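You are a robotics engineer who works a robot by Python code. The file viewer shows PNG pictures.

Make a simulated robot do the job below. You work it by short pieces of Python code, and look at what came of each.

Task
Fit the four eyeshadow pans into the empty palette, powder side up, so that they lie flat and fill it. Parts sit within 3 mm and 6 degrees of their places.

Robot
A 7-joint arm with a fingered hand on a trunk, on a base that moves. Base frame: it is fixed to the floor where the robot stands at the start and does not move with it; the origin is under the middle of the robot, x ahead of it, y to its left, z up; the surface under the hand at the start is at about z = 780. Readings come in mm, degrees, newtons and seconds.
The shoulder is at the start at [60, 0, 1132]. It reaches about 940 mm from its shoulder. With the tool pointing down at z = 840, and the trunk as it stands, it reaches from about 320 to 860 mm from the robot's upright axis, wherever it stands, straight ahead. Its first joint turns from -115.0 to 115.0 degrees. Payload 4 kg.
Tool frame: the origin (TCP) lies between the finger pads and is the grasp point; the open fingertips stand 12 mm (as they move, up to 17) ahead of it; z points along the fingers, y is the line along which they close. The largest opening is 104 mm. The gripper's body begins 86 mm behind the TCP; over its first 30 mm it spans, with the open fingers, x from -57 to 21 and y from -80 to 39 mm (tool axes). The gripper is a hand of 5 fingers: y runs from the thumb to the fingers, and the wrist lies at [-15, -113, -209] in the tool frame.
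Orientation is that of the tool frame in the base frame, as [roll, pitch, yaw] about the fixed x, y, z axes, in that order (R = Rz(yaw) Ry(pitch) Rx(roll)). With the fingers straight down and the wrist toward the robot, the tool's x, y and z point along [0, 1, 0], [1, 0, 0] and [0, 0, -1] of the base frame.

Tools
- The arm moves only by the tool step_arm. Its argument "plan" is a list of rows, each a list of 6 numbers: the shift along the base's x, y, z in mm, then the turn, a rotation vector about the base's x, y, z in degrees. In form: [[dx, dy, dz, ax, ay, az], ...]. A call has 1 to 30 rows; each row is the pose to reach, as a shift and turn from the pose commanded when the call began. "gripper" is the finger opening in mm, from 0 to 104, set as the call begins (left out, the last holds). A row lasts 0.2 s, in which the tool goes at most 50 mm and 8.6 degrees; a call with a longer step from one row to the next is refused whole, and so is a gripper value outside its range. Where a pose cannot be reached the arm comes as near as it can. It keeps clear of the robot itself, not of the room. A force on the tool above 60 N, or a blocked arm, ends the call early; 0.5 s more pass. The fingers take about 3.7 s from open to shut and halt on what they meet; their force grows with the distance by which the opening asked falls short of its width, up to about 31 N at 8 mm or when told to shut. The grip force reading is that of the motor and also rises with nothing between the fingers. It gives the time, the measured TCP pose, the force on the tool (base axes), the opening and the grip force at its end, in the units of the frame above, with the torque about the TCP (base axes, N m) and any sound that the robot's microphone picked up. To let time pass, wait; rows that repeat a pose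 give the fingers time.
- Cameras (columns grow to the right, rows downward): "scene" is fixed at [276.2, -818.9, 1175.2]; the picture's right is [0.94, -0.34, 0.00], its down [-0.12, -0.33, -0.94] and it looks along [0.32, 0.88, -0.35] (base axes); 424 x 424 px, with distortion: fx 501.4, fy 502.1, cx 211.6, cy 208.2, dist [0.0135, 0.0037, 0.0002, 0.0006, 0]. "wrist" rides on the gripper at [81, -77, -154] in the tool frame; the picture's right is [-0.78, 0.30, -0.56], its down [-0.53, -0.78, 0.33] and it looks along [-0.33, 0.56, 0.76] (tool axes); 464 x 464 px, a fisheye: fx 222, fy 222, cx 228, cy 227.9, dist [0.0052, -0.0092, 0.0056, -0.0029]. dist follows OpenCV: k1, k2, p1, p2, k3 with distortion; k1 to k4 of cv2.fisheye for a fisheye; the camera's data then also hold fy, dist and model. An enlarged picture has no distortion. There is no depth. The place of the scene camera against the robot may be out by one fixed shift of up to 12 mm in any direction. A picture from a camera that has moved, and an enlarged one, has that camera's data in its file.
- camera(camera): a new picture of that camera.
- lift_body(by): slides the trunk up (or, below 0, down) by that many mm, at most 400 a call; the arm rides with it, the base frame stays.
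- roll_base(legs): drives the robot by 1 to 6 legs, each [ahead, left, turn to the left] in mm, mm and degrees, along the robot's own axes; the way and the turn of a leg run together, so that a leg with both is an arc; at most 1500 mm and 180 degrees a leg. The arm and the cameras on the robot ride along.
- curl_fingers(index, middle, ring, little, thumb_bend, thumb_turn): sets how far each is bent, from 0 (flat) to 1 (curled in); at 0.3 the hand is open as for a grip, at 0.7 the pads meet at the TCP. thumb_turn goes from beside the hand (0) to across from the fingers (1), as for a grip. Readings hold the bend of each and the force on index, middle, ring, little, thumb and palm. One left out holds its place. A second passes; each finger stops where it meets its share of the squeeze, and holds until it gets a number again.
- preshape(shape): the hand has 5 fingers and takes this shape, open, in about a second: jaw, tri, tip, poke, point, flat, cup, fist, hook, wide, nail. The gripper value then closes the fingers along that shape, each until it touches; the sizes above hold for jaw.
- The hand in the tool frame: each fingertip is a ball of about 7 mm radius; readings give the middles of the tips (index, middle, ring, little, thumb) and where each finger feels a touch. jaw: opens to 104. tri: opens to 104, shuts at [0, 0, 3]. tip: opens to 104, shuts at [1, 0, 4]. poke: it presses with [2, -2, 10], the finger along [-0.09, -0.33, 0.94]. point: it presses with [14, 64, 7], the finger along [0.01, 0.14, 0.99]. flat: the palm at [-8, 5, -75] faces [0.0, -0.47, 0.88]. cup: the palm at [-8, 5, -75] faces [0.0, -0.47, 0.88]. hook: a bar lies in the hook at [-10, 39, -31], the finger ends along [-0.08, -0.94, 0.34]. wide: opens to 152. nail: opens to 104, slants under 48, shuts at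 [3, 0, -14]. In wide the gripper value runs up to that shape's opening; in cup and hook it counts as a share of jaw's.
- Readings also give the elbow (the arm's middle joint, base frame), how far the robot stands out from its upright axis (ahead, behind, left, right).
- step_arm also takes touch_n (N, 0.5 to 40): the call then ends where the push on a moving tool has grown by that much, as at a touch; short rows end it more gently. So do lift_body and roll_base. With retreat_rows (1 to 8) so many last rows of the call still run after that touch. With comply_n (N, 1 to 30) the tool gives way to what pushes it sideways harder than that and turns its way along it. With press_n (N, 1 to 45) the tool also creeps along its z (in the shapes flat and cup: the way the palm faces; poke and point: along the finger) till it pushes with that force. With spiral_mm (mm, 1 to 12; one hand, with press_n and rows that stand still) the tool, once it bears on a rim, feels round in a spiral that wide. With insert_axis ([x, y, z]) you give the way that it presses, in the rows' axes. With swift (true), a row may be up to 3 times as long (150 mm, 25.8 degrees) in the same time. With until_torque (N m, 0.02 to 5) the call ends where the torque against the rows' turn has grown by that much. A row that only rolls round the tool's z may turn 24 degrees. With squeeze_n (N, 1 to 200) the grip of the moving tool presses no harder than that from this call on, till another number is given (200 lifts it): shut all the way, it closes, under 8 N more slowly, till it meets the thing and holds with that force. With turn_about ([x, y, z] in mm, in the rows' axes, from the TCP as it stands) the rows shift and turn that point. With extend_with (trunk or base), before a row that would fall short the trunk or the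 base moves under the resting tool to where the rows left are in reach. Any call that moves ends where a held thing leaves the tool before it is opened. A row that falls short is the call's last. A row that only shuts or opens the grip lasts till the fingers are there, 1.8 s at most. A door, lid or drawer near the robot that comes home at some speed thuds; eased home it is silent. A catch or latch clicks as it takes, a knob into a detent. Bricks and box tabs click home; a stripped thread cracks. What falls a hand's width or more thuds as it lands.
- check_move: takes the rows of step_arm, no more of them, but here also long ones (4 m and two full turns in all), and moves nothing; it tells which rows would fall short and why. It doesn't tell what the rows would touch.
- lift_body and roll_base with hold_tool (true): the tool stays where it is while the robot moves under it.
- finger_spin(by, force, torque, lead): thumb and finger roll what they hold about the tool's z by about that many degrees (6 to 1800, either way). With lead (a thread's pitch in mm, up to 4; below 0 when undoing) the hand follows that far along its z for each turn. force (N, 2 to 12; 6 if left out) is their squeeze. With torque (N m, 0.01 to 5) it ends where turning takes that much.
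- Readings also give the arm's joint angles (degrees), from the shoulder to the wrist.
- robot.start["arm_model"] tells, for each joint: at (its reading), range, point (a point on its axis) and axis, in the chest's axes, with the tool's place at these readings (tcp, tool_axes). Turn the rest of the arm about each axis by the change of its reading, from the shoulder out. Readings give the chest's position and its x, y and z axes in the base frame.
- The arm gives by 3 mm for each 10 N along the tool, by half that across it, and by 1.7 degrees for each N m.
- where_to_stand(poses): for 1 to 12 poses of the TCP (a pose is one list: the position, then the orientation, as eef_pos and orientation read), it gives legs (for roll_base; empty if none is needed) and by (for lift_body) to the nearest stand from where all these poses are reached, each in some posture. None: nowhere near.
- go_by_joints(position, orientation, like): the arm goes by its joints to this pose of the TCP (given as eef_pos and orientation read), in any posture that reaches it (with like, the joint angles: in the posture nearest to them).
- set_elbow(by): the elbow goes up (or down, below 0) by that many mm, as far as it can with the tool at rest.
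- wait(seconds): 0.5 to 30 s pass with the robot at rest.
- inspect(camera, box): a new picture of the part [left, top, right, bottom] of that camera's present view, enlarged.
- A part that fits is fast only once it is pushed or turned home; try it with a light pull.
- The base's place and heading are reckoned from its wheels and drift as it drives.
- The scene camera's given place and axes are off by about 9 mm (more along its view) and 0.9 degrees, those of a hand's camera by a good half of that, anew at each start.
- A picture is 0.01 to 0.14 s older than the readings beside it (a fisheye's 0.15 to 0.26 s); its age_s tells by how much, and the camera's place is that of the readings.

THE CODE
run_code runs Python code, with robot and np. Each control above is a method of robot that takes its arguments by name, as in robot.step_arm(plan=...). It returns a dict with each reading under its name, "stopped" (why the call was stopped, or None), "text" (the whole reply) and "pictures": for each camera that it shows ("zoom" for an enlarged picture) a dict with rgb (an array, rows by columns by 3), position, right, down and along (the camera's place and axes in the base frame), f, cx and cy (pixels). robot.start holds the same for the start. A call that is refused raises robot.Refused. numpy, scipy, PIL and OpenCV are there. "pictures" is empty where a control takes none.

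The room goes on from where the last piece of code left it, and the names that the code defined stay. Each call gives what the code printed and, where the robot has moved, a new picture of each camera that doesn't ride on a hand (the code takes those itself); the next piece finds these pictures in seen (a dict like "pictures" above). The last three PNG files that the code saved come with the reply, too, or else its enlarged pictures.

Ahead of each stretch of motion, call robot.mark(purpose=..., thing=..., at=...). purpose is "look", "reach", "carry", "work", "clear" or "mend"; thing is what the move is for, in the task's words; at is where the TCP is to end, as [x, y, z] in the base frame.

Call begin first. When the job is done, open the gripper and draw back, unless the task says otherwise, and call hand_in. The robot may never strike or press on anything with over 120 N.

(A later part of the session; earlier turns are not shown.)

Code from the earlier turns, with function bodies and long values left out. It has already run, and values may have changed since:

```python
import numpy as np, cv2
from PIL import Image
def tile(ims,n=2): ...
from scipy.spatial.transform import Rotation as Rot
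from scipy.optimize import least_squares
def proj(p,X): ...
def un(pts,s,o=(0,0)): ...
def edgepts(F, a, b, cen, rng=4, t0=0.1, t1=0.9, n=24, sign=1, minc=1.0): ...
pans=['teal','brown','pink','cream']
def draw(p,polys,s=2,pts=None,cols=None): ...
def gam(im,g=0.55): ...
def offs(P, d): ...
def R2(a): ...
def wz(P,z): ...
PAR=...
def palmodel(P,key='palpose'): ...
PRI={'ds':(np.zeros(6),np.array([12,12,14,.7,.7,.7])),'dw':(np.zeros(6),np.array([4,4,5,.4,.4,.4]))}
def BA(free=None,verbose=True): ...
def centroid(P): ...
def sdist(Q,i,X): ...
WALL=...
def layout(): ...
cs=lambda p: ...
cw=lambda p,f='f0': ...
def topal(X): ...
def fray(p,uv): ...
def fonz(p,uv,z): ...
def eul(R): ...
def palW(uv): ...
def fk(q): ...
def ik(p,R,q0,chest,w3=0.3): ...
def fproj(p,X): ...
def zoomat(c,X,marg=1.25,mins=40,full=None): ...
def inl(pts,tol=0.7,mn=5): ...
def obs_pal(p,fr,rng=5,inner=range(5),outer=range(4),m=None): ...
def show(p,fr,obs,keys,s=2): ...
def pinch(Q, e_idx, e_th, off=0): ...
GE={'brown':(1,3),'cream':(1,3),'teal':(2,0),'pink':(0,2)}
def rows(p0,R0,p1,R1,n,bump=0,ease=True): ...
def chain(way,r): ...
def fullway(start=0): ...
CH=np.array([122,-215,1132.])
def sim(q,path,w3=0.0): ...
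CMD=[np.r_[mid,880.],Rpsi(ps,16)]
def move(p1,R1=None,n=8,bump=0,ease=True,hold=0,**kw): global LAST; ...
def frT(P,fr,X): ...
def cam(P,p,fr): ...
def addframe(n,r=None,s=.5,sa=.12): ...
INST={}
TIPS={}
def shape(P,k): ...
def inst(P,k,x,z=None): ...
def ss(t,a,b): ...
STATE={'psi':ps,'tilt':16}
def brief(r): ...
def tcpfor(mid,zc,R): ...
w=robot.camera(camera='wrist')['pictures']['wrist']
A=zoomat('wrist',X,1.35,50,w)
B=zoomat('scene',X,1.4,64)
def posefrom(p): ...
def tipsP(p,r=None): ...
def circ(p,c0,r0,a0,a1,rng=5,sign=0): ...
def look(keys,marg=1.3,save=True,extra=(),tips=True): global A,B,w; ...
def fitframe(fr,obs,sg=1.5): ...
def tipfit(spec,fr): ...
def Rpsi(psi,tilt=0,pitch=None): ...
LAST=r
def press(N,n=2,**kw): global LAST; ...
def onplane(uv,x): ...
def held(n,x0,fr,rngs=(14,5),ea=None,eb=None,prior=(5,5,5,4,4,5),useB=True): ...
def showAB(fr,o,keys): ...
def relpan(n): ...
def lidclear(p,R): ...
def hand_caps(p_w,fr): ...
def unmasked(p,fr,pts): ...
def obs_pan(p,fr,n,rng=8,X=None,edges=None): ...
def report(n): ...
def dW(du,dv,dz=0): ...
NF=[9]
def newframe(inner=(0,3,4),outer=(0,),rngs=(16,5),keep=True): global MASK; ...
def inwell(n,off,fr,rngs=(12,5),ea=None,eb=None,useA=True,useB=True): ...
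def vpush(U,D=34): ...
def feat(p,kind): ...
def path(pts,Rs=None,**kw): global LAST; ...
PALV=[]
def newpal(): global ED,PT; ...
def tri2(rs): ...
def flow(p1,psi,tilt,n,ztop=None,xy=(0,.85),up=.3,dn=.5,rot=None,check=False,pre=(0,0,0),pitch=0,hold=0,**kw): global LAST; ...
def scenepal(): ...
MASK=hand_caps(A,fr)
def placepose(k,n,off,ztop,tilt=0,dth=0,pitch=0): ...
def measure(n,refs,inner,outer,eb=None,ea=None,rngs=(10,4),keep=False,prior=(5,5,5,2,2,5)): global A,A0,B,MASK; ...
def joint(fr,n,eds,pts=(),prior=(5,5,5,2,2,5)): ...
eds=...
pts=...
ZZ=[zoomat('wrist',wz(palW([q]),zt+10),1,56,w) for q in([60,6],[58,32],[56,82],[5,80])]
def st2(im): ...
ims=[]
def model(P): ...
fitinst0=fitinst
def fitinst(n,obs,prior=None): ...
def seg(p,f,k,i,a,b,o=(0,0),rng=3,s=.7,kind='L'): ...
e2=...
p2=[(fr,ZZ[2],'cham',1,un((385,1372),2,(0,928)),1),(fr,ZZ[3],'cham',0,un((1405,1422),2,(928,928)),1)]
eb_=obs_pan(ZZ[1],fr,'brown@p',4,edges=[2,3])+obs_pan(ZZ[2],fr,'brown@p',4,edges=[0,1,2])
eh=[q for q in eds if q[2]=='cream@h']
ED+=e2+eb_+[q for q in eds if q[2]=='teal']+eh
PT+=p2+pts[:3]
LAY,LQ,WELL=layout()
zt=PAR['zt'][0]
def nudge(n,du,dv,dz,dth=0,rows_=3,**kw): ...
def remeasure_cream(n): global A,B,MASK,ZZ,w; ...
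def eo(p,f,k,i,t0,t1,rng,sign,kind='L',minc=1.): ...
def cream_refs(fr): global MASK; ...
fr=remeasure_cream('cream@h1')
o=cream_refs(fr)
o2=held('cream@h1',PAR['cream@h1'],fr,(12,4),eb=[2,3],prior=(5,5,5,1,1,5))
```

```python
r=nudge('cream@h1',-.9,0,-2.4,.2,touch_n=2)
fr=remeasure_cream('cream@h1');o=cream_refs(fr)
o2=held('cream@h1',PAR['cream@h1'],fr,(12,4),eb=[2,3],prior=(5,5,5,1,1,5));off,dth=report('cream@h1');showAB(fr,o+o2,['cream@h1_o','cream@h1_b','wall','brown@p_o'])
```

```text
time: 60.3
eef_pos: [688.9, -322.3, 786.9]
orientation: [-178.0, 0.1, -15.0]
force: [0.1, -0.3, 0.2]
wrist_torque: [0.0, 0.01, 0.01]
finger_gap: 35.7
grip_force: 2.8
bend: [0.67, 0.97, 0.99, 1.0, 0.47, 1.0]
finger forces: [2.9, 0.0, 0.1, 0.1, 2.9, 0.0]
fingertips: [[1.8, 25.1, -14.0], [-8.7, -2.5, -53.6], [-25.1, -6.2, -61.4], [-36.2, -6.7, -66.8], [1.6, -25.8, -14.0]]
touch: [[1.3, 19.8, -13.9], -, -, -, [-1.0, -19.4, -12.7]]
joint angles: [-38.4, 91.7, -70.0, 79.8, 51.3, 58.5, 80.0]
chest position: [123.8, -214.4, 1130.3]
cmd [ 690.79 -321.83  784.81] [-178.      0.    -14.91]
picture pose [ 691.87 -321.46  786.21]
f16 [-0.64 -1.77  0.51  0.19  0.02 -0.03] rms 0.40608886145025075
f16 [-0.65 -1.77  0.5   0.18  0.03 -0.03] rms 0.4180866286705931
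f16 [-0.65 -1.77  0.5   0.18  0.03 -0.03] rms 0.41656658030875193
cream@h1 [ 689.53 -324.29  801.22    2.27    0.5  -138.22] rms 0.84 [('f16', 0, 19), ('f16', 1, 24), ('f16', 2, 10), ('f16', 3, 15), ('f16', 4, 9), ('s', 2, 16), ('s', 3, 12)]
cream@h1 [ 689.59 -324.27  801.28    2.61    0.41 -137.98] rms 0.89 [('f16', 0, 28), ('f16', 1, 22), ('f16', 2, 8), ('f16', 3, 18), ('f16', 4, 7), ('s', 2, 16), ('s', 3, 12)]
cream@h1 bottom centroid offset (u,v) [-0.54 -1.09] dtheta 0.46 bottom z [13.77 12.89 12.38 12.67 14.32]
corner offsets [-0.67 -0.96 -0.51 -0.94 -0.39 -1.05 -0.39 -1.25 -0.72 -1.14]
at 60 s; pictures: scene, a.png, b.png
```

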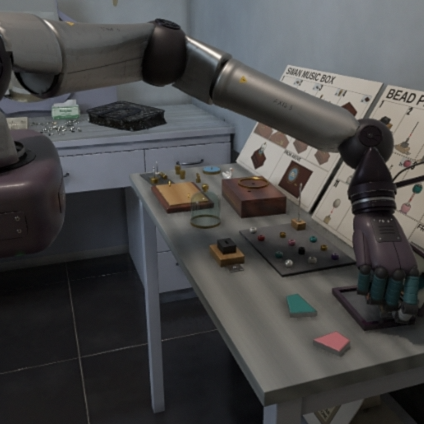

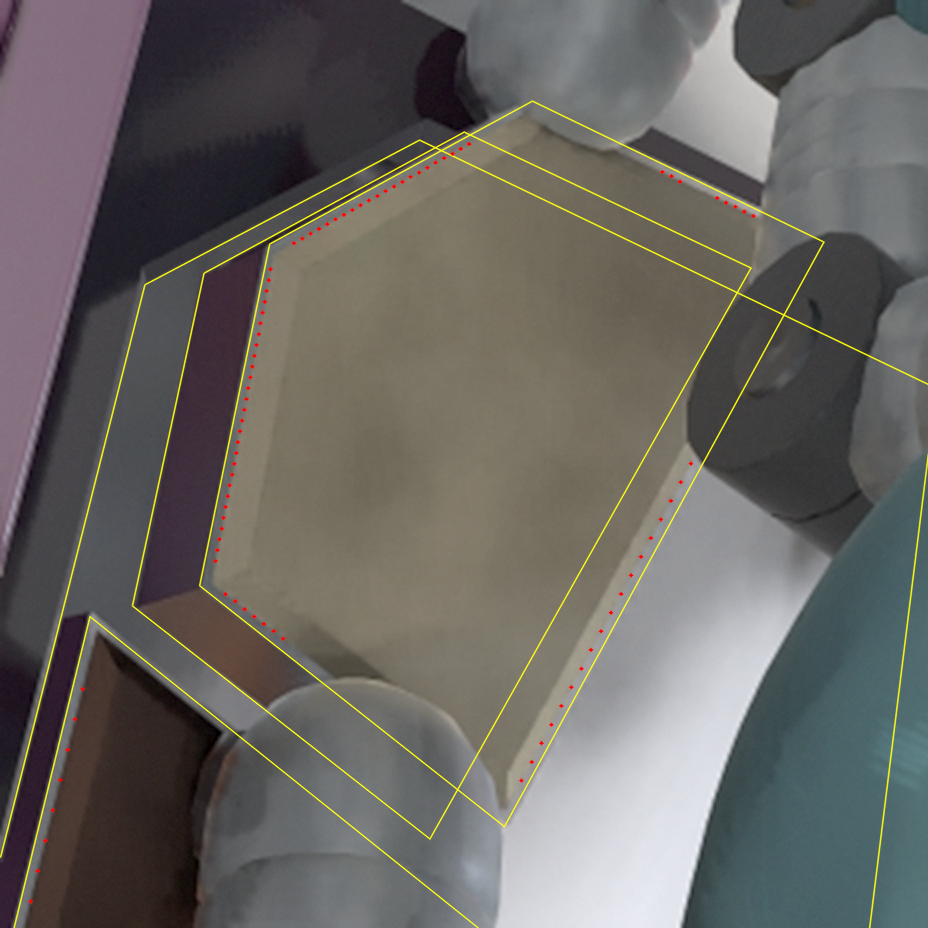

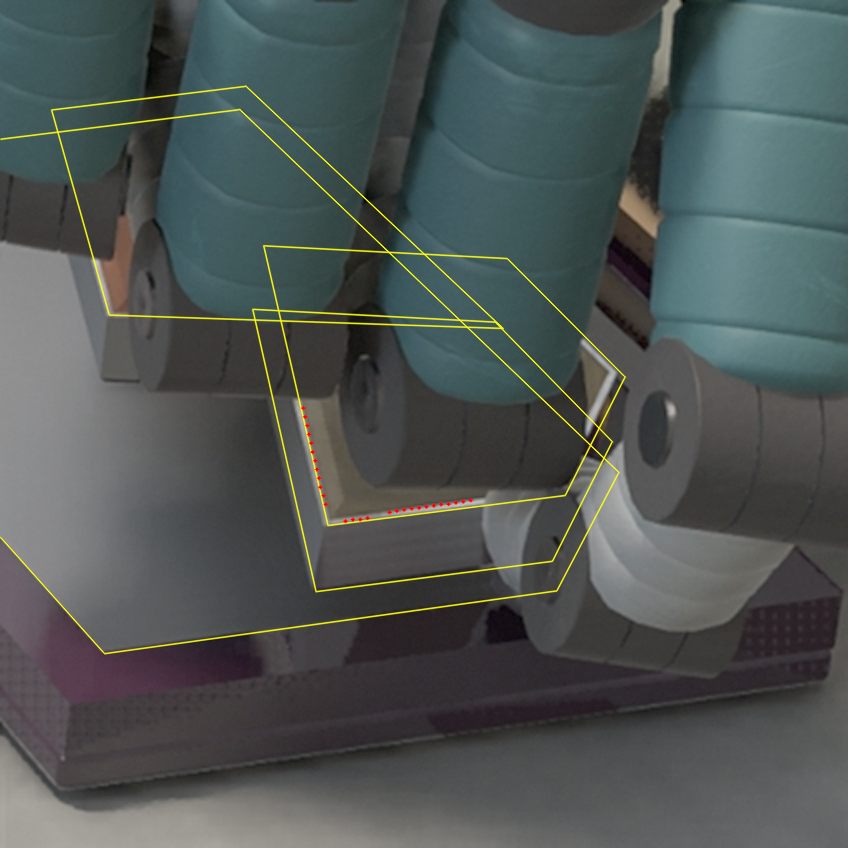

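```python
r=nudge('cream@h1',.75,.25,-.9,0,rows_=2,touch_n=2)
fr=remeasure_cream('cream@h1');o=cream_refs(fr)
o2=held('cream@h1',PAR['cream@h1'],fr,(12,4),eb=[2,3],prior=(5,5,5,1,1,5));off,dth=report('cream@h1');showAB(fr,o+o2,['cream@h1_o','cream@h1_b','wall','brown@p_o'])
```

```text
time: 61.0
eef_pos: [691.1, -322.7, 785.0]
orientation: [-178.0, 0.1, -14.9]
force: [-1.7, 0.6, 0.8]
wrist_torque: [0.02, 0.06, 0.04]
finger_gap: 35.7
grip_force: 3.2
bend: [0.67, 0.97, 0.99, 1.0, 0.47, 1.0]
finger forces: [3.0, 0.0, 0.0, 0.0, 3.2, 0.0]
fingertips: [[1.8, 25.1, -14.0], [-8.7, -2.5, -53.6], [-25.1, -6.2, -61.4], [-36.2, -6.7, -66.8], [1.6, -25.8, -14.0]]
touch: [[0.6, 20.3, -12.9], -, -, -, [-1.1, -19.5, -11.4]]
joint angles: [-38.2, 91.9, -69.9, 79.5, 51.3, 58.6, 80.2]
chest position: [123.8, -214.5, 1130.3]
cmd [ 691.56 -321.66  783.91] [-178.      0.    -14.91]
picture pose [ 691.16 -323.16  785.67]
f17 [ 0.27  0.72 -0.31  0.02 -0.19  0.  ] rms 0.3240227633832492
f17 [ 0.27  0.72 -0.31  0.02 -0.2   0.  ] rms 0.3274715301488891
f17 [ 0.28  0.72 -0.31  0.02 -0.2   0.  ] rms 0.326641123003094
cream@h1 [ 690.2  -323.42  800.24    2.99   -0.28 -137.26] rms 0.59 [('f17', 0, 28), ('f17', 1, 22), ('f17', 2, 12), ('f17', 3, 18), ('f17', 4, 8), ('s', 2, 14), ('s', 3, 12)]
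cream@h1 [ 690.2  -323.41  800.24    2.96   -0.28 -137.24] rms 0.59 [('f17', 0, 28), ('f17', 1, 22), ('f17', 2, 12), ('f17', 3, 18), ('f17', 4, 7), ('s', 2, 13), ('s', 3, 12)]
cream@h1 bottom centroid offset (u,v) [ 0.05 -0.11] dtheta 1.2 bottom z [13.07 12.04 11.22 11.23 13.4 ]
corner offsets [-0.3   0.23  0.12  0.26  0.45 -0.04  0.45 -0.53 -0.43 -0.23]
at 61 s; pictures: scene, a.png, b.png
```

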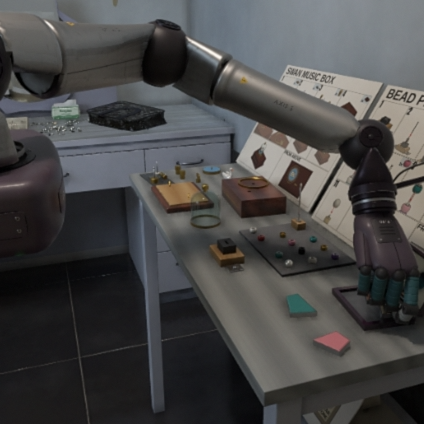

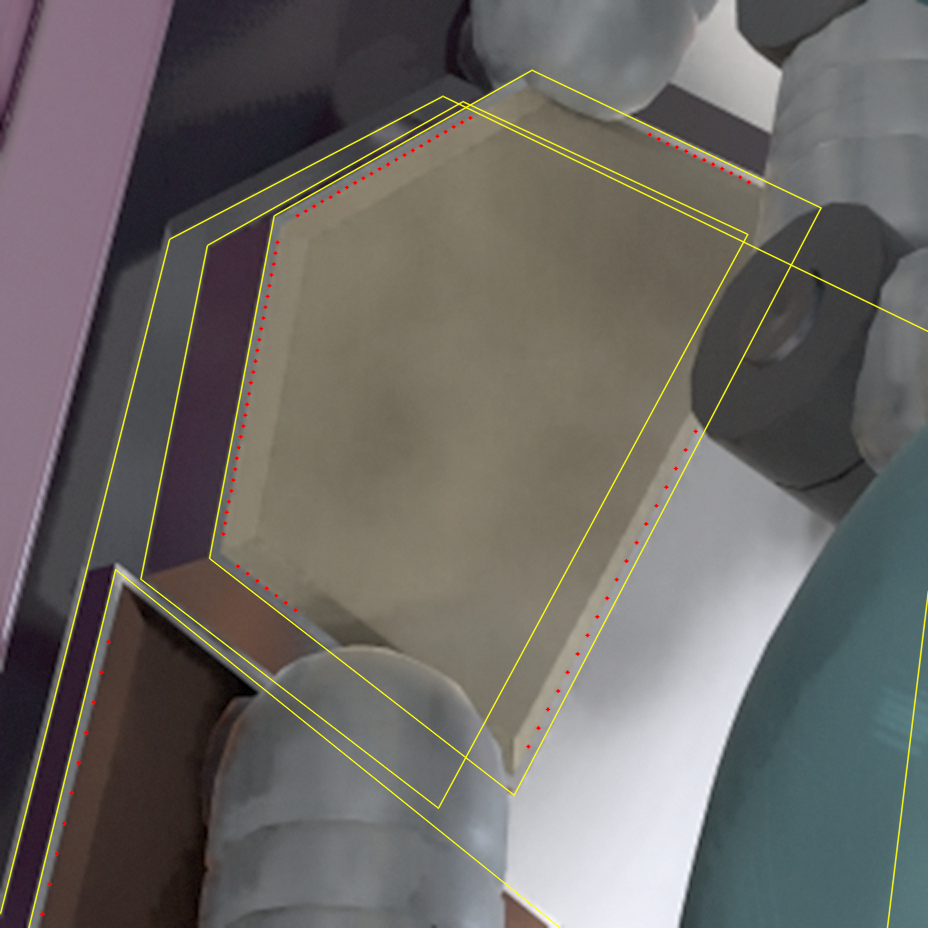

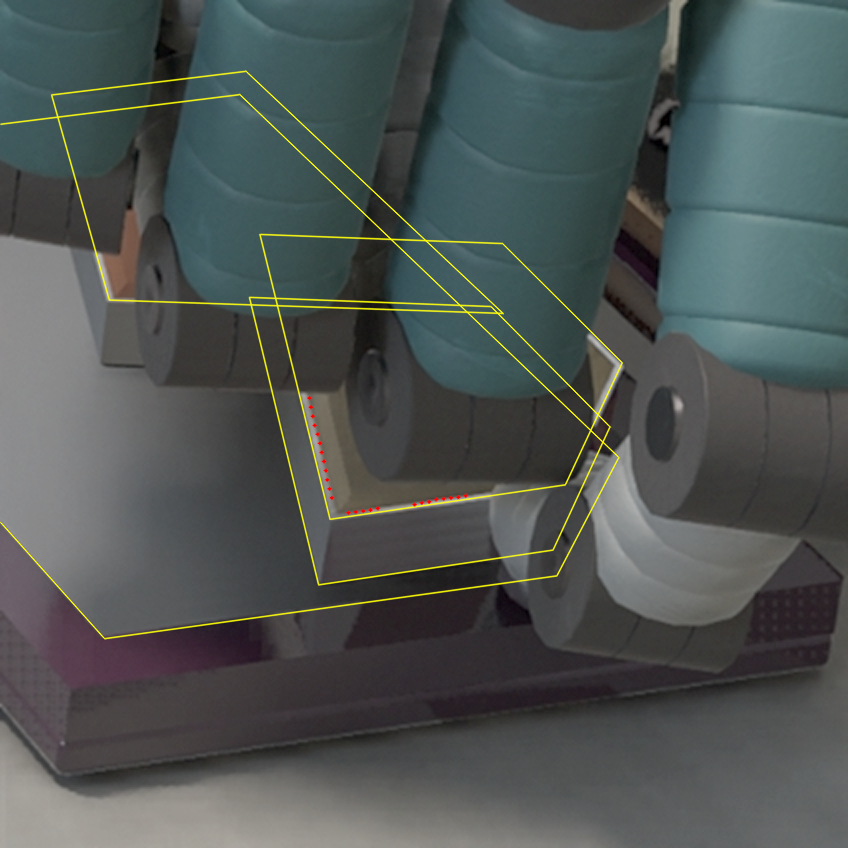

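```python
def margins(n,others):
    m=model(PAR);U=np.array([topal(q)[:2] for q in m[n+'_b']]);k=n.split('@')[0];out={}
    for kk,e,wi in WALL:
        if kk==k: out['wall%d'%wi]=-sdist(WELL,wi,U).max()
    for o_ in others:
        V=np.array([topal(q)[:2] for q in m[o_+'_o']])
        out[o_]=max(max(sdist(V,i,U).min() for i in range(len(V))),max(sdist(U,i,V).min() for i in range(len(U))))
    print('margins',{a:round(float(b),2) for a,b in out.items()});return out
r=nudge('cream@h1',.3,-.45,.2,-1.2,rows_=2)
fr=remeasure_cream('cream@h1');o=cream_refs(fr)
o2=held('cream@h1',PAR['cream@h1'],fr,(12,4),eb=[2,3],prior=(5,5,5,1,1,5));off,dth=report('cream@h1');showAB(fr,o+o2,['cream@h1_o','cream@h1_b','wall','brown@p_o'])
mg=margins('cream@h1',['brown@p'])
if mg['brown@p']>.3 and min(v for k,v in mg.items() if k.startswith('wall'))>-.45:
    robot.mark(purpose='clear',thing='cream eyeshadow pan',at=CMD[0].tolist())
    r=move(CMD[0],n=1,gripper=45);brief(r)
    look(['wall'],marg=1.15,extra=['outer'])
```

```text
time: 61.7
eef_pos: [691.4, -321.8, 784.3]
orientation: [-177.9, 0.0, -15.9]
force: [-0.2, 1.0, 2.1]
wrist_torque: [0.03, 0.01, 0.07]
finger_gap: 35.8
grip_force: 3.3
bend: [0.67, 0.97, 0.99, 1.0, 0.47, 1.0]
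finger forces: [3.5, 0.0, 0.0, 0.0, 4.4, 0.0]
fingertips: [[1.8, 25.1, -14.0], [-8.7, -2.5, -53.6], [-25.1, -6.2, -61.4], [-36.2, -6.7, -66.8], [0.2, -25.4, -14.9]]
touch: [[1.4, 20.5, -12.5], -, -, -, [-0.7, -21.1, -10.5]]
joint angles: [-37.9, 92.0, -70.1, 78.9, 51.1, 59.4, 81.2]
chest position: [123.7, -214.4, 1130.4]
cmd [ 691.81 -322.15  784.11] [-178.      0.    -16.11]
picture pose [ 691.68 -321.96  785.44]
f18 [ 0.38 -0.58 -0.46  0.11 -0.04  0.66] rms 0.5400523891926438
f18 [ 0.35 -0.58 -0.49  0.07  0.    0.67] rms 0.564150767061759
f18 [ 0.35 -0.58 -0.49  0.07  0.01  0.67] rms 0.568424150439822
cream@h1 [ 690.63 -323.5   799.98    3.3     0.09 -137.23] rms 0.53 [('f18', 0, 28), ('f18', 1, 21), ('f18', 2, 11), ('f18', 3, 18), ('f18', 4, 8), ('s', 2, 18), ('s', 3, 12)]
cream@h1 [ 690.62 -323.49  799.98    3.27    0.11 -137.21] rms 0.51 [('f18', 0, 28), ('f18', 1, 22), ('f18', 2, 11), ('f18', 3, 18), ('f18', 4, 7), ('s', 2, 16), ('s', 3, 12)]
cream@h1 bottom centroid offset (u,v) [ 0.43 -0.11] dtheta 1.23 bottom z [12.76 11.63 10.86 11.03 13.28]
corner offsets [ 0.08  0.24  0.5   0.27  0.83 -0.04  0.84 -0.55 -0.05 -0.24]
margins {'wall1': 0.57, 'wall2': 0.45, 'wall3': 0.47, 'brown@p': 0.04}
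at 62 s; pictures: scene, a.png, b.png
```

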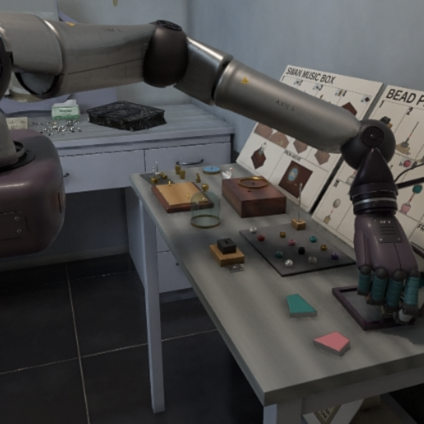

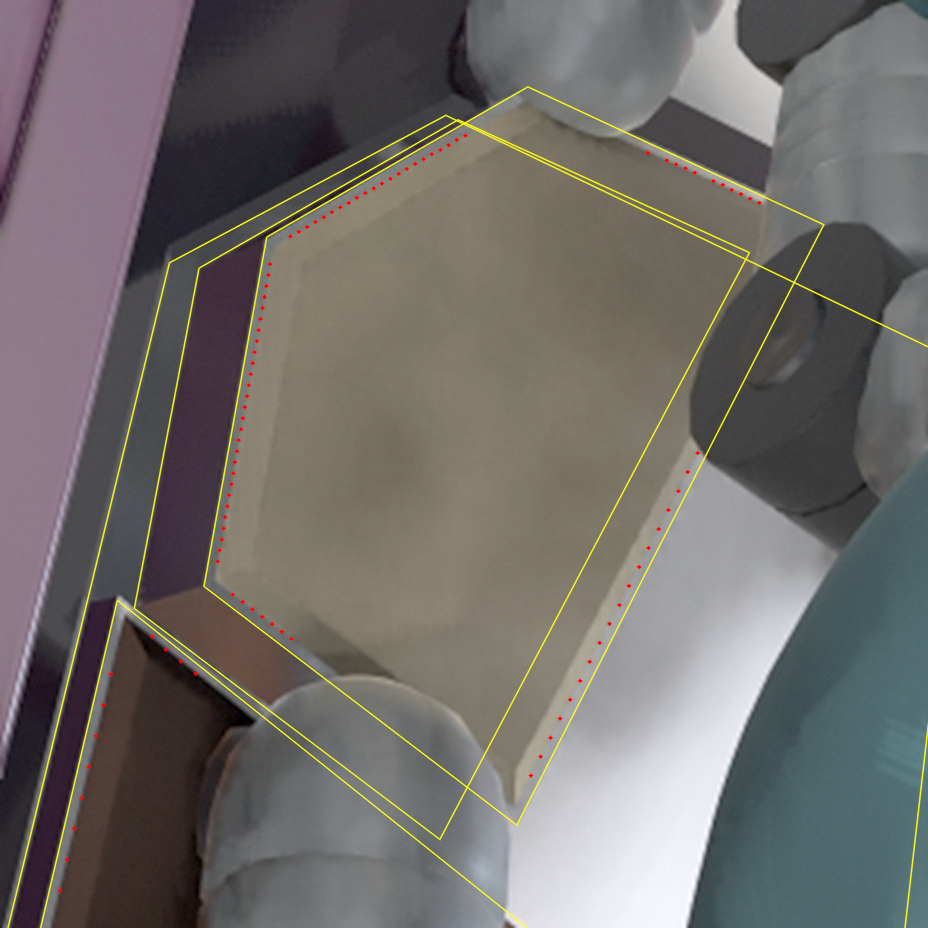

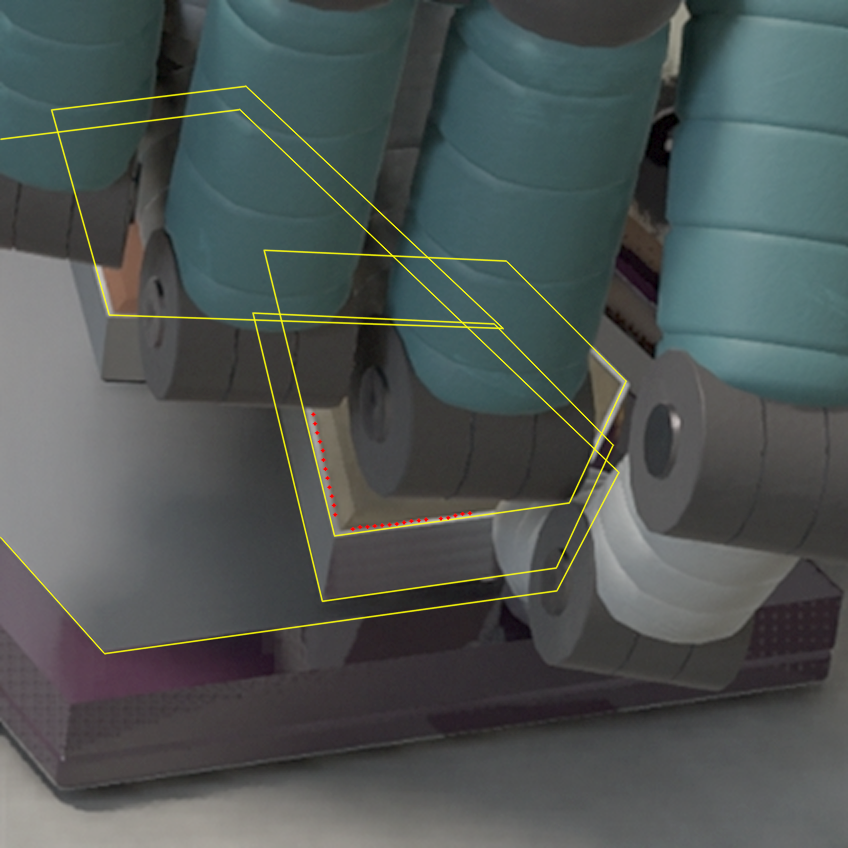

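```python
robot.mark(purpose='clear',thing='cream eyeshadow pan',at=CMD[0].tolist())
r=move(CMD[0],n=1,gripper=44);brief(r)
fr=remeasure_cream('cream@h1');o=cream_refs(fr);showAB(fr,o,['wall','brown@p_o'])
```

```text
time: 62.5
eef_pos: [691.3, -322.1, 784.5]
orientation: [-177.9, 0.1, -15.9]
force: [-0.8, -0.4, 2.5]
mean force: [-0.13, 0.18, 1.64]
wrist_torque: [0.07, -0.01, 0.0]
finger_gap: 43.7
grip_force: 0.1
bend: [0.62, 0.97, 0.99, 1.0, 0.41, 1.0]
finger forces: [0.2, 0.0, 0.0, 0.0, 2.0, 0.0]
fingertips: [[0.9, 28.6, -13.7], [-8.7, -2.5, -53.6], [-25.1, -6.2, -61.4], [-36.2, -6.7, -66.8], [-0.2, -29.0, -14.2]]
touch: [-, -, -, -, [-3.9, -24.3, -7.4]]
joint angles: [-37.9, 92.0, -70.1, 78.9, 51.1, 59.5, 81.2]
chest position: [123.6, -214.5, 1130.4]
cmd [ 691.81 -322.15  784.11] [-178.      0.    -16.11]
picture pose [ 691.6  -322.26  785.72]
f19 [ 0.64 -0.63 -0.91  0.21  0.04 -0.15] rms 0.5215432023633118
f19 [ 0.64 -0.63 -0.91  0.2   0.05 -0.13] rms 0.5218762393736412
f19 [ 0.64 -0.63 -0.91  0.21  0.05 -0.13] rms 0.5213784810455305
at 63 s; pictures: scene, a.png, b.png
```

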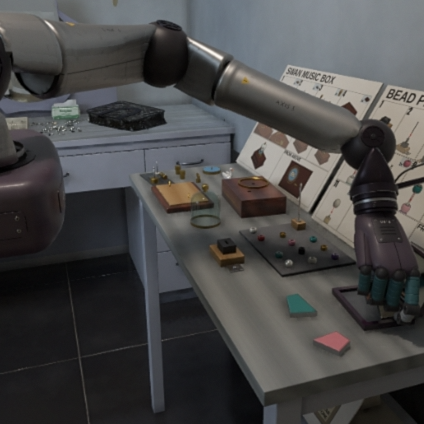

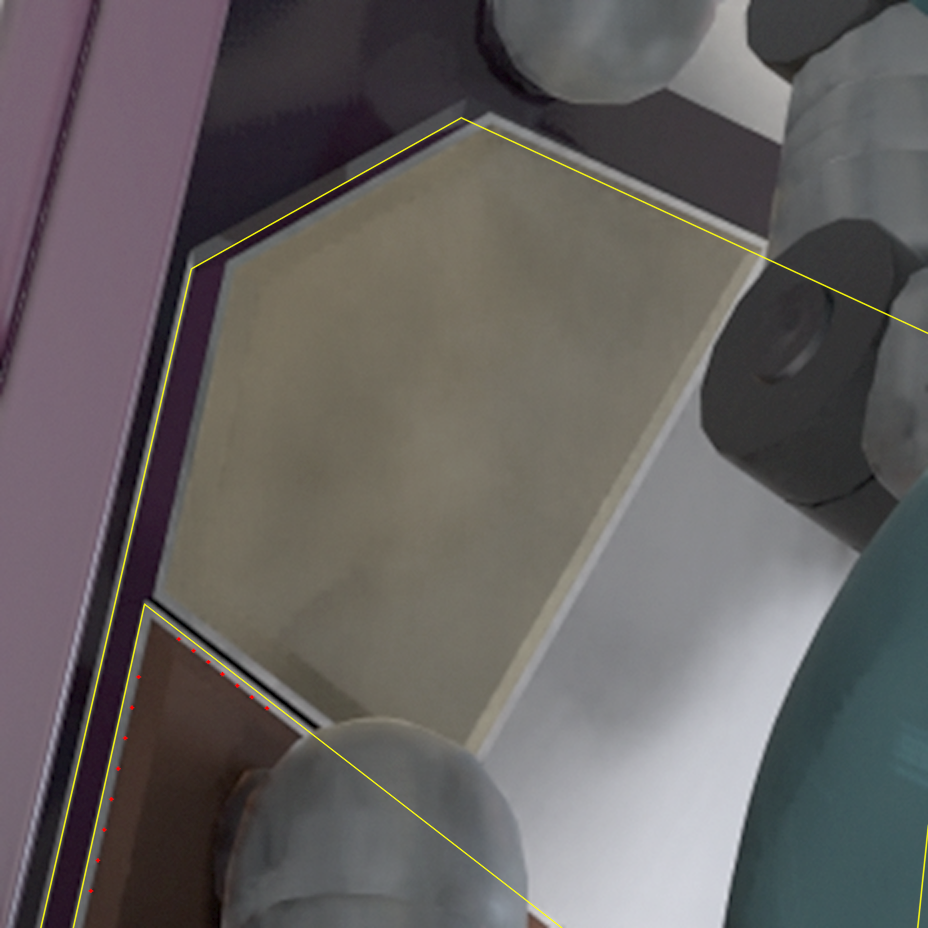

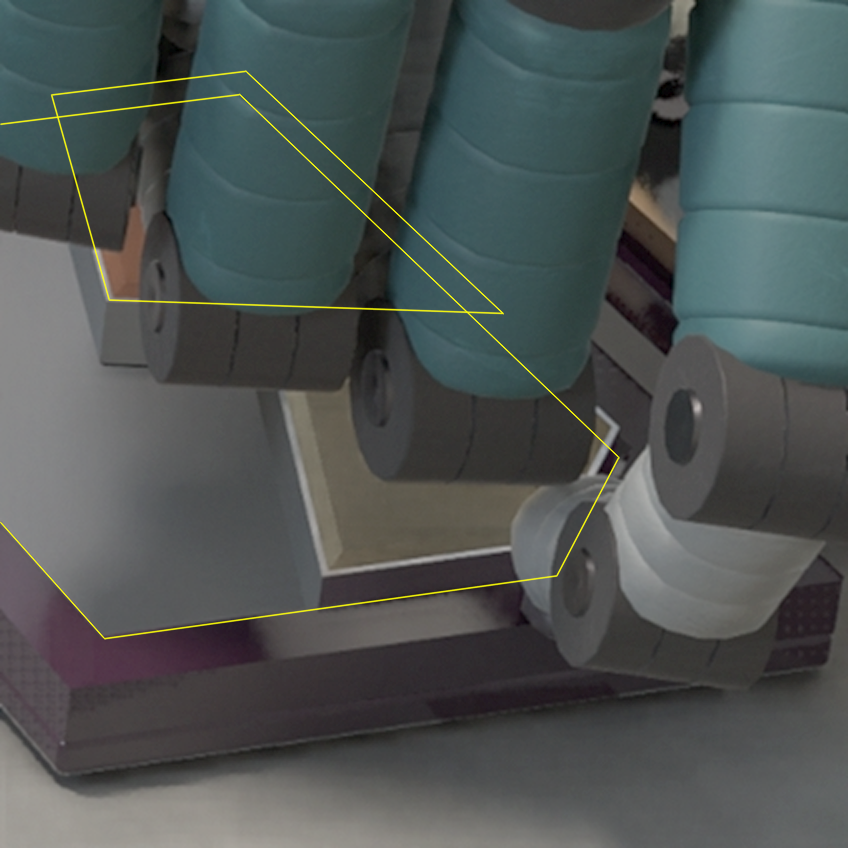

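```python
o2=held('cream@t',np.r_[palW(LAY['cream'][:2]+[.3,-.3]),zt+12.3,0,0,-138.2],fr,(8,4),eb=[2,3]);report('cream@t');INST.pop('cream@t');PAR.pop('cream@t')
INST.pop('cream@h1');PAR.pop('cream@h1')
o2=inwell('cream@p',[.3,-.3],fr,(8,4),eb=[2,3]);margins('cream@p',['brown@p'])
m=model(PAR)
ps,mid,wd,ca,cb=pinch(m['teal_o'][:,:2],*GE['teal']);print(ps,mid,wd)
pp,pm,_,_,_=pinch(m['pink_o'][:,:2],*GE['pink'])
keys=[(np.r_[mid,773],ps),(np.r_[palW(LAY['teal'][:2]),784],75.2),(np.r_[pm,773],pp),(np.r_[palW(LAY['pink'][:2]),785],-17)]
def ways(keys):
    way=[];prev=(CMD[0],STATE['psi'])
    for p,a in keys:
        for s in (.15,.35,.6,.85): way.append((prev[0]+(p-prev[0])*s+[0,0,35],prev[1]+(a-prev[1])*s,0))
        way.append((p,a,0));prev=(p,a)
    return np.array(chain(way,LAST)).tolist()
print(robot.check_move(plan=ways(keys))['text'])
```

```text
cream@t [ 690.82 -323.45  793.39    0.34   -0.51 -138.43] rms 0.5 [('f19', 0, 28), ('f19', 1, 28), ('f19', 2, 28), ('f19', 3, 26), ('f19', 4, 13), ('s', 2, 20), ('s', 3, 20)]
cream@t [ 690.82 -323.45  793.4     0.37   -0.51 -138.44] rms 0.51 [('f19', 0, 28), ('f19', 1, 28), ('f19', 2, 28), ('f19', 3, 26), ('f19', 4, 14), ('s', 2, 19), ('s', 3, 20)]
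cream@t bottom centroid offset (u,v) [ 0.74 -0.39] dtheta -0.0 bottom z [5.63 5.48 5.23 5.05 5.5 ]
corner offsets [ 0.74 -0.39  0.74 -0.39  0.74 -0.39  0.74 -0.39  0.74 -0.39]
cream@p [ 690.72 -323.47 -138.3 ] rms 0.74 [('f19', 0, 28), ('f19', 1, 28), ('f19', 2, 28), ('f19', 3, 26), ('f19', 4, 14), ('s', 2, 20), ('s', 3, 20)]
cream@p [ 690.72 -323.47 -138.29] rms 0.73 [('f19', 0, 28), ('f19', 1, 28), ('f19', 2, 28), ('f19', 3, 26), ('f19', 4, 14), ('s', 2, 19), ('s', 3, 20)]
cream@p bottom centroid offset (u,v) [ 0.58 -0.47] dtheta 0.14 bottom z [5.22 5.22 5.22 5.22 5.22]
corner offsets [ 0.54 -0.43  0.58 -0.43  0.62 -0.47  0.62 -0.53  0.52 -0.48]
margins {'wall1': 0.48, 'wall2': 0.29, 'wall3': 0.42, 'brown@p': 0.5}
-95.29688517604599 [ 581.5  -262.23] 48.33323750737215
would fall short: row 10, 11, 12, 13, 14, 15, 16, 17 (row 10: joint 6, 7 at its end (1 is at the shoulder); short by 8.0 mm and 66.0 degrees; another posture of the arm reaches the last pose; with extend_with the robot looks for a place from which the rows are in reach)
fingertips at the last pose, as now bent (base frame): [[699.0, -280.0, 800.0], [666.0, -281.0, 840.0], [658.0, -295.0, 847.0], [654.0, -305.0, 853.0], [644.0, -264.0, 801.0]]
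at 63 s; pictures: scene
```

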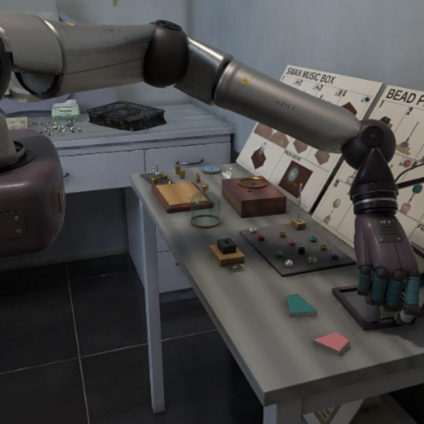

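```python
def chk(way):
    t=robot.check_move(plan=np.array(chain(way,LAST)).tolist())['text'];return t.split('\n')[0][:150]
pt_=np.r_[mid,773];pl_=np.r_[palW(LAY['teal'][:2]),784]
pre=[(CMD[0]+[0,0,20],-106,0),(pt_+[0,0,25],ps,0),(pt_,ps,0)]
for name,fx,h in[('lin',lambda s:s,30),('early',lambda s:min(1,3*s),30),('late',lambda s:max(0,3*s-2),30),('high',lambda s:s,120),('earlyhigh',lambda s:min(1,3*s),120)]:
    way=pre+[(pt_+(pl_-pt_)*fx(s)+[0,0,h],ps+(75.2-ps)*s,0) for s in np.linspace(0,1,22)]+[(pl_,75.2,0)]
    print(name,chk(way))
way=[(CMD[0]+(pt_-CMD[0])*s+[0,0,40],-106+(-189+106)*s,0) for s in np.linspace(0,1,8)]+[(pt_,-189,0)]+[(pt_+(pl_-pt_)*s+[0,0,30],-189+171*s,0) for s in np.linspace(0,1,14)]+[(pl_,-18,0)]
print('teal u-pinch',chk(way))
pk=np.r_[pm,773];pkl=np.r_[palW(LAY['pink'][:2]),784]
print('pink first',robot.check_move(plan=ways([(pk,21.5),(pkl,-105)]))['text'][:150])
print('teal other way',robot.check_move(plan=ways([(pt_,84.7),(pl_,-105)]))['text'][:150])
q0=np.array(LAST['joint angles'])
for like in([-10,54,0,107,125,-45,-26.],):
  for q3 in(0,-25,-45):
    f=lambda q:np.r_[fk(q)[0]+CH-(pt_+[0,0,70]),300*Rot.from_matrix(fk(q)[1]@Rpsi(ps).T).as_rotvec(),q[2]-q3]
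    qg=least_squares(f,like).x;print(qg)
    qs=sim(q0,[(CMD[0]+[0,0,60],CMD[1])])[-1]
    print(np.array([np.r_[fk(qs+(qg-qs)*s)[0]+CH,eul(fk(qs+(qg-qs)*s)[1])] for s in np.linspace(0,1,7)]))
```

```text
lin every row is in reach
early every row is in reach
late every row is in reach
high would fall short: row 25, 26 (row 25: joint 6, 7 at its end (1 is at the shoulder); short by 2.0 mm and 66.0 degrees; another posture of the arm reach
earlyhigh would fall short: row 25, 26 (row 25: joint 6, 7 at its end (1 is at the shoulder); short by 2.0 mm and 66.0 degrees; another posture of the arm reach
teal u-pinch every row is in reach
pink first every row is in reach
fingertips at the last pose, as now bent (base frame): [[665.0, -301.0, 799.0], [663.0, -267.0, 839.0], [649.0, -260.0, 846.0], 
teal other way every row is in reach
fingertips at the last pose, as now bent (base frame): [[658.0, -341.0, 799.0], [657.0, -307.0, 839.0], [642.0, -300.0, 846.0], 
[ -9.6   47.11  -0.   108.38 129.11 -48.53 -32.41]
[[ 691.82 -322.15  844.1  -178.     -0.    -16.11]
 [ 725.41 -297.59  802.64 -163.24   -8.06   -5.6 ]
 [ 752.62 -283.58  794.32 -158.87  -20.12   -1.27]
 [ 758.02 -285.91  801.79 -162.63  -28.05   -0.59]
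 [ 730.83 -293.28  811.41 -170.16  -27.54   -1.71]
 [ 669.61 -288.57  821.71 -176.79  -17.69   -3.91]
 [ 581.5  -262.23  843.    180.     -0.     -5.3 ]]
[-30.07  50.56 -25.   108.38 153.6  -38.59 -50.26]
[[ 691.82 -322.15  844.1  -178.     -0.    -16.11]
 [ 741.39 -278.34  823.29 -163.5   -10.3    -2.18]
 [ 780.13 -257.99  835.01 -161.63  -24.44    5.29]
 [ 790.37 -266.1   854.6  -168.65  -33.08    8.3 ]
 [ 759.95 -286.86  861.95 -177.31  -31.74    6.58]
 [ 686.96 -293.12  852.96  178.43  -20.11    0.5 ]
 [ 581.5  -262.23  843.    180.     -0.     -5.3 ]]
[-45.41  59.42 -45.   108.39 184.86 -35.67 -75.33]
[[ 691.82 -322.15  844.1  -178.     -0.    -16.11]
 [ 755.54 -262.49  834.6  -163.94  -12.67    1.78]
 [ 803.84 -237.93  863.03 -166.43  -28.93   13.2 ]
 [ 815.97 -254.07  896.03 -179.05  -37.2    19.25]
 [ 778.89 -289.24  904.63  171.19  -34.06   15.68]
 [ 694.15 -303.74  880.3   171.23  -20.91    4.17]
 [ 581.5  -262.23  843.    180.     -0.     -5.3 ]]
at 63 s; pictures: scene
```

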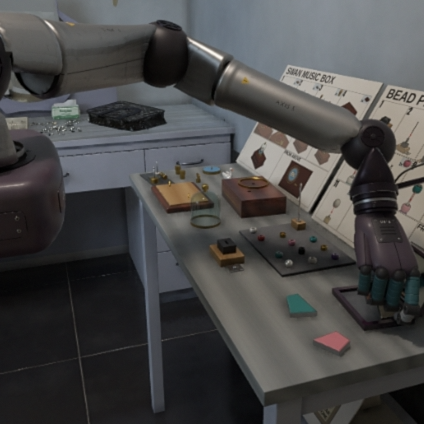

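```python
Rt=Rpsi(ps);gt=np.r_[mid,790]-Rt@[1.0,-.4,0]
robot.mark(purpose='reach',thing='teal eyeshadow pan',at=[float(gt[0]),float(gt[1]),774.])
kw=dict(n=9,ztop=803,up=.3,dn=.6,xy=(.1,.95),hold=1)
if flow(gt,ps,0,check=True,**kw):
    r=flow(gt,ps,0,gripper=54,**kw);brief(r)
def hover(k,rngs=(14,5)):
    global MASK
    look([k],marg=1.5,save=False)
    fr='f%d'%NF[0];NF[0]+=1;addframe(fr,s=.8,sa=.15);MASK=hand_caps(A,fr)
    for rng in rngs: o=obs_pan(A,fr,k,rng);fitframe(fr,o)
    showAB(fr,o,[k+'_o']);TP=frT(PAR,fr,tipsP(A));print('tips',TP[[0,4]].ravel(),TP[[0,4]].mean(0),'tcp-cmd',frT(PAR,fr,posefrom(A)[0])-CMD[0])
    return fr,o,TP
frt,ot,TP=hover('teal');print(mid)
P1,P2=scenepal()
Image.fromarray(gam(tile([show(p,'s',[],['wall','outer','brown@p_o','cream@p_o']) for p in(P1,P2)]),.7)).save('c.png')
```

```text
max step 24.537426561204086 1.6908717934061825
every row is in reach
fingertips at the last pose, as now bent (base frame): [[579.0, -292.0, 805.0], [572.0, -259.0, 845.0], [556.0, -254.0, 852.0], [545.0, -252.0, 858.0], [583.0, -234.0, 806.0]]
time: 64.8
eef_pos: [580.2, -261.4, 790.6]
orientation: [179.9, 0.0, -5.3]
force: [-0.1, 0.7, 0.7]
wrist_torque: [0.0, 0.01, -0.01]
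finger_gap: 54.5
grip_force: 0.1
bend: [0.55, 0.93, 0.95, 0.96, 0.38, 1.0]
finger forces: [0.1, 0.0, 0.0, 0.0, 0.1, 0.1]
fingertips: [[-0.3, 34.1, -8.5], [-8.8, -3.9, -47.0], [-25.6, -6.4, -55.4], [-36.4, -8.4, -62.1], [0.4, -34.9, -10.5]]
joint angles: [-59.1, 87.5, -64.3, 105.9, 55.8, 45.1, 71.5]
chest position: [122.1, -214.6, 1135.4]
cmd [ 580.46 -262.54  790.  ] [180.    0.   -5.3]
picture pose [ 578.96 -262.65  790.56] [179.92   0.18  -5.37]
f20 [ 1.68 -0.43  0.5  -0.04  0.01  0.01] rms 0.31253125146876537
f20 [ 1.68 -0.43  0.5  -0.05  0.01  0.  ] rms 0.31234313331814806
tips [ 577.19 -296.99  799.63  584.34 -228.35  801.48] [ 580.76 -262.67  800.56] tcp-cmd [ 0.18 -0.54  1.06]
[ 581.5  -262.23]
at 65 s; pictures: scene, a.png, b.png, c.png
```

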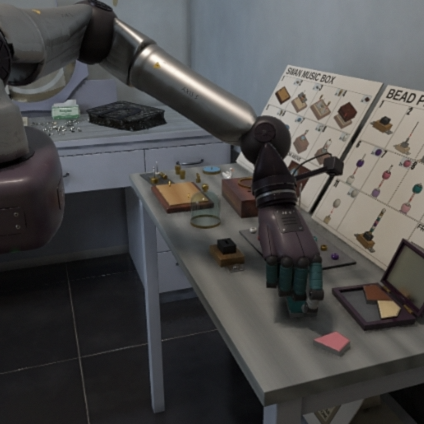

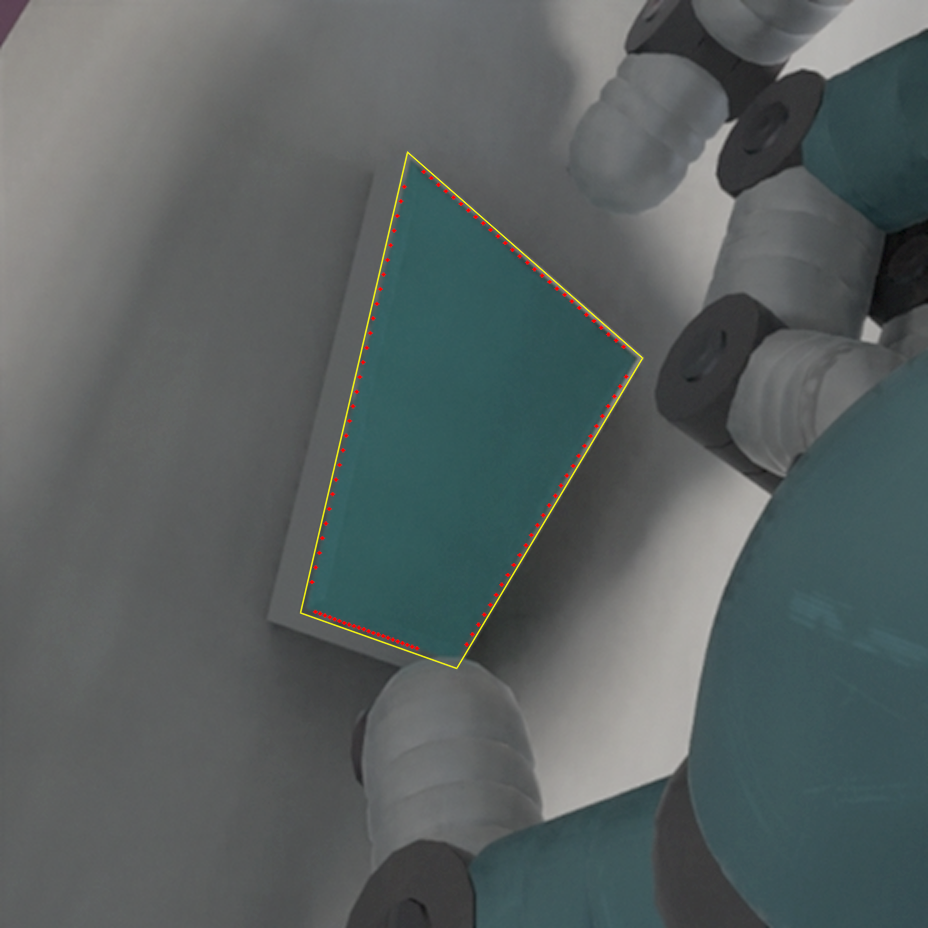

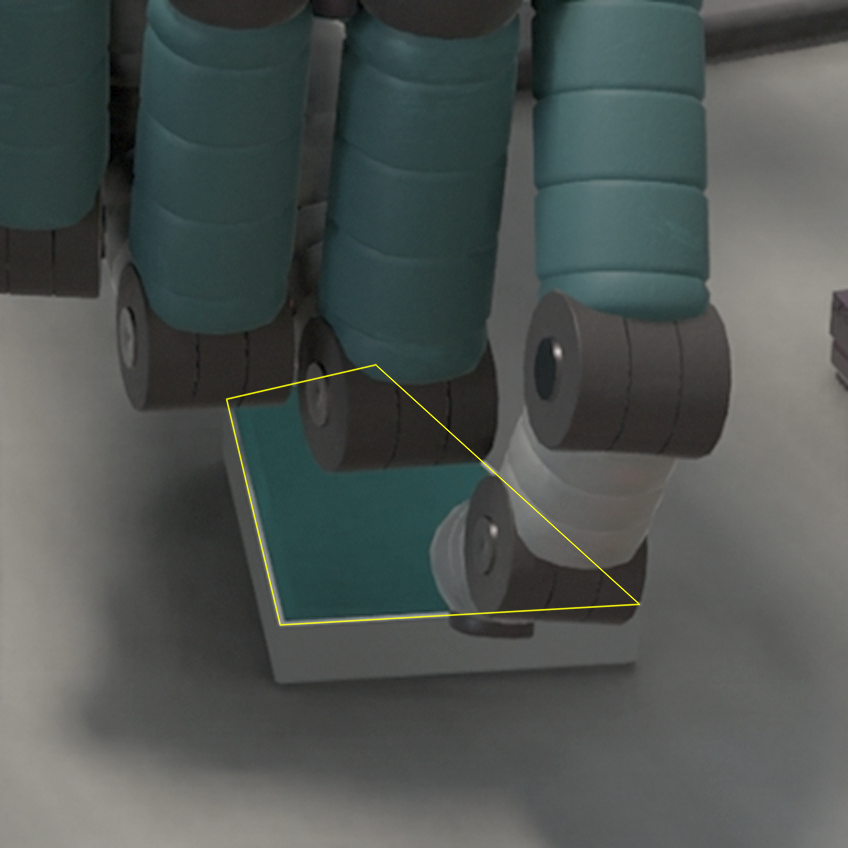

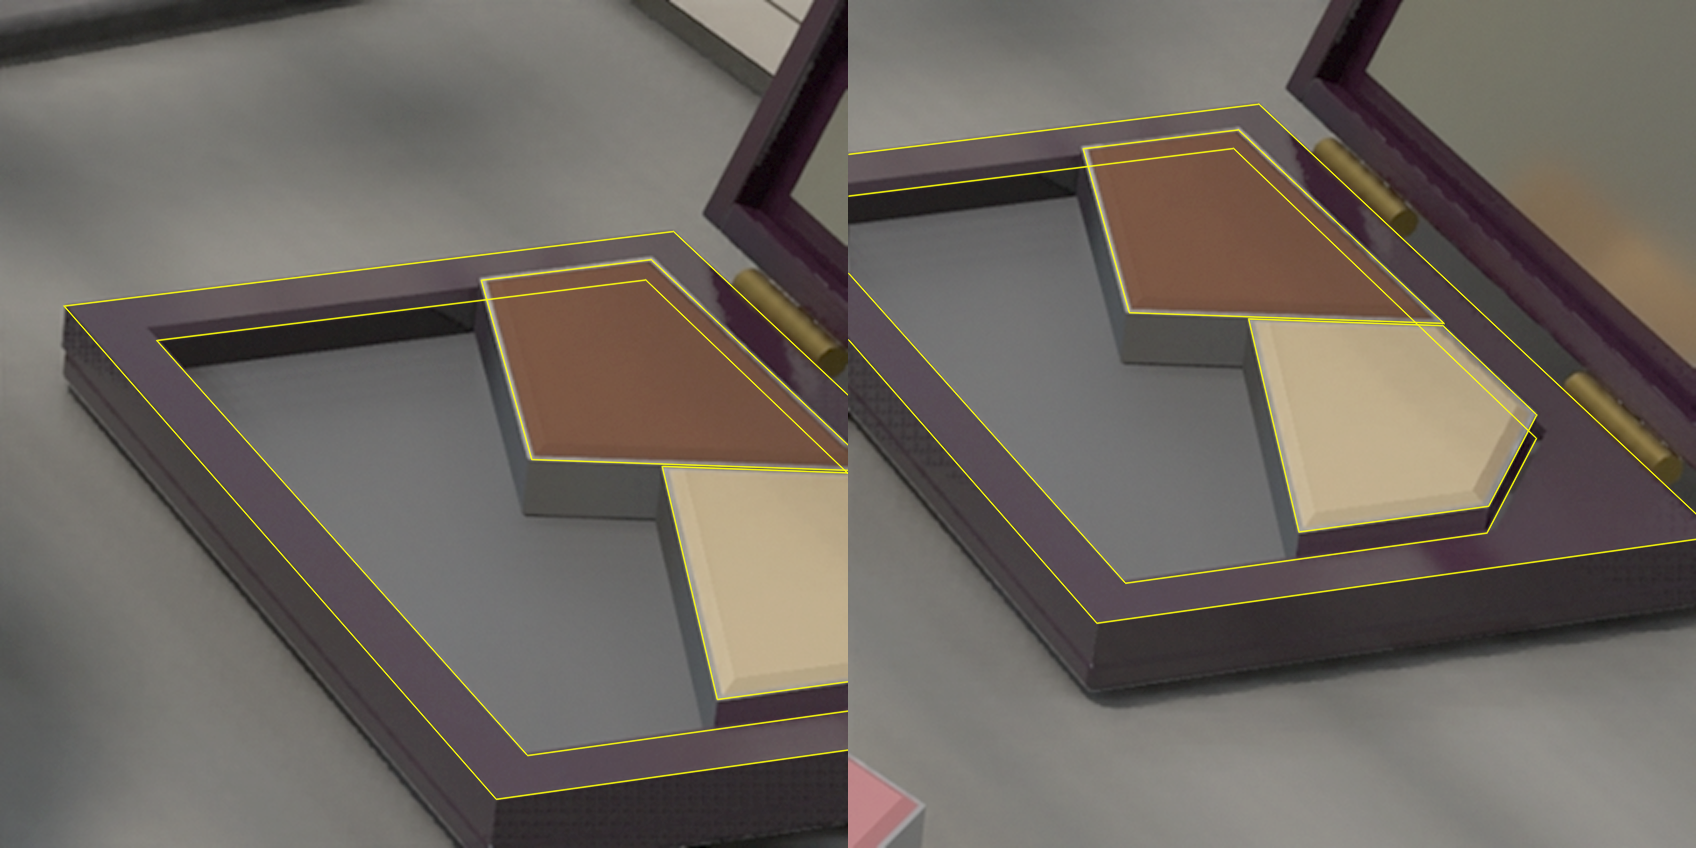

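```python
ED+=ot
for h in(20,30,45,60,80):
  for name,fx in[('lin',lambda s:s),('early',lambda s:min(1,3*s)),('late',lambda s:max(0,2*s-1))]:
    way=[(pt_,ps,0)]+[(pt_+(pl_-pt_)*fx(s)+[0,0,h],ps+(75.2-ps)*s,0) for s in np.linspace(0,1,24)]+[(pl_,75.2,0),(pk+[0,0,25],92,0),(pk,109.6,0)]
    print(h,name,chk(way)[:110])
```

```text
20 lin every row is in reach
20 early every row is in reach
20 late every row is in reach
30 lin every row is in reach
30 early every row is in reach
30 late every row is in reach
45 lin every row is in reach
45 early every row is in reach
45 late every row is in reach
60 lin every row is in reach
60 early every row is in reach
60 late would fall short: row 27, 28 (row 27: joint 6, 7 at its end (1 is at the shoulder); short by 7.0 mm and 31.0 d
80 lin every row is in reach
80 early every row is in reach
80 late every row is in reach
at 65 s; pictures: scene
```

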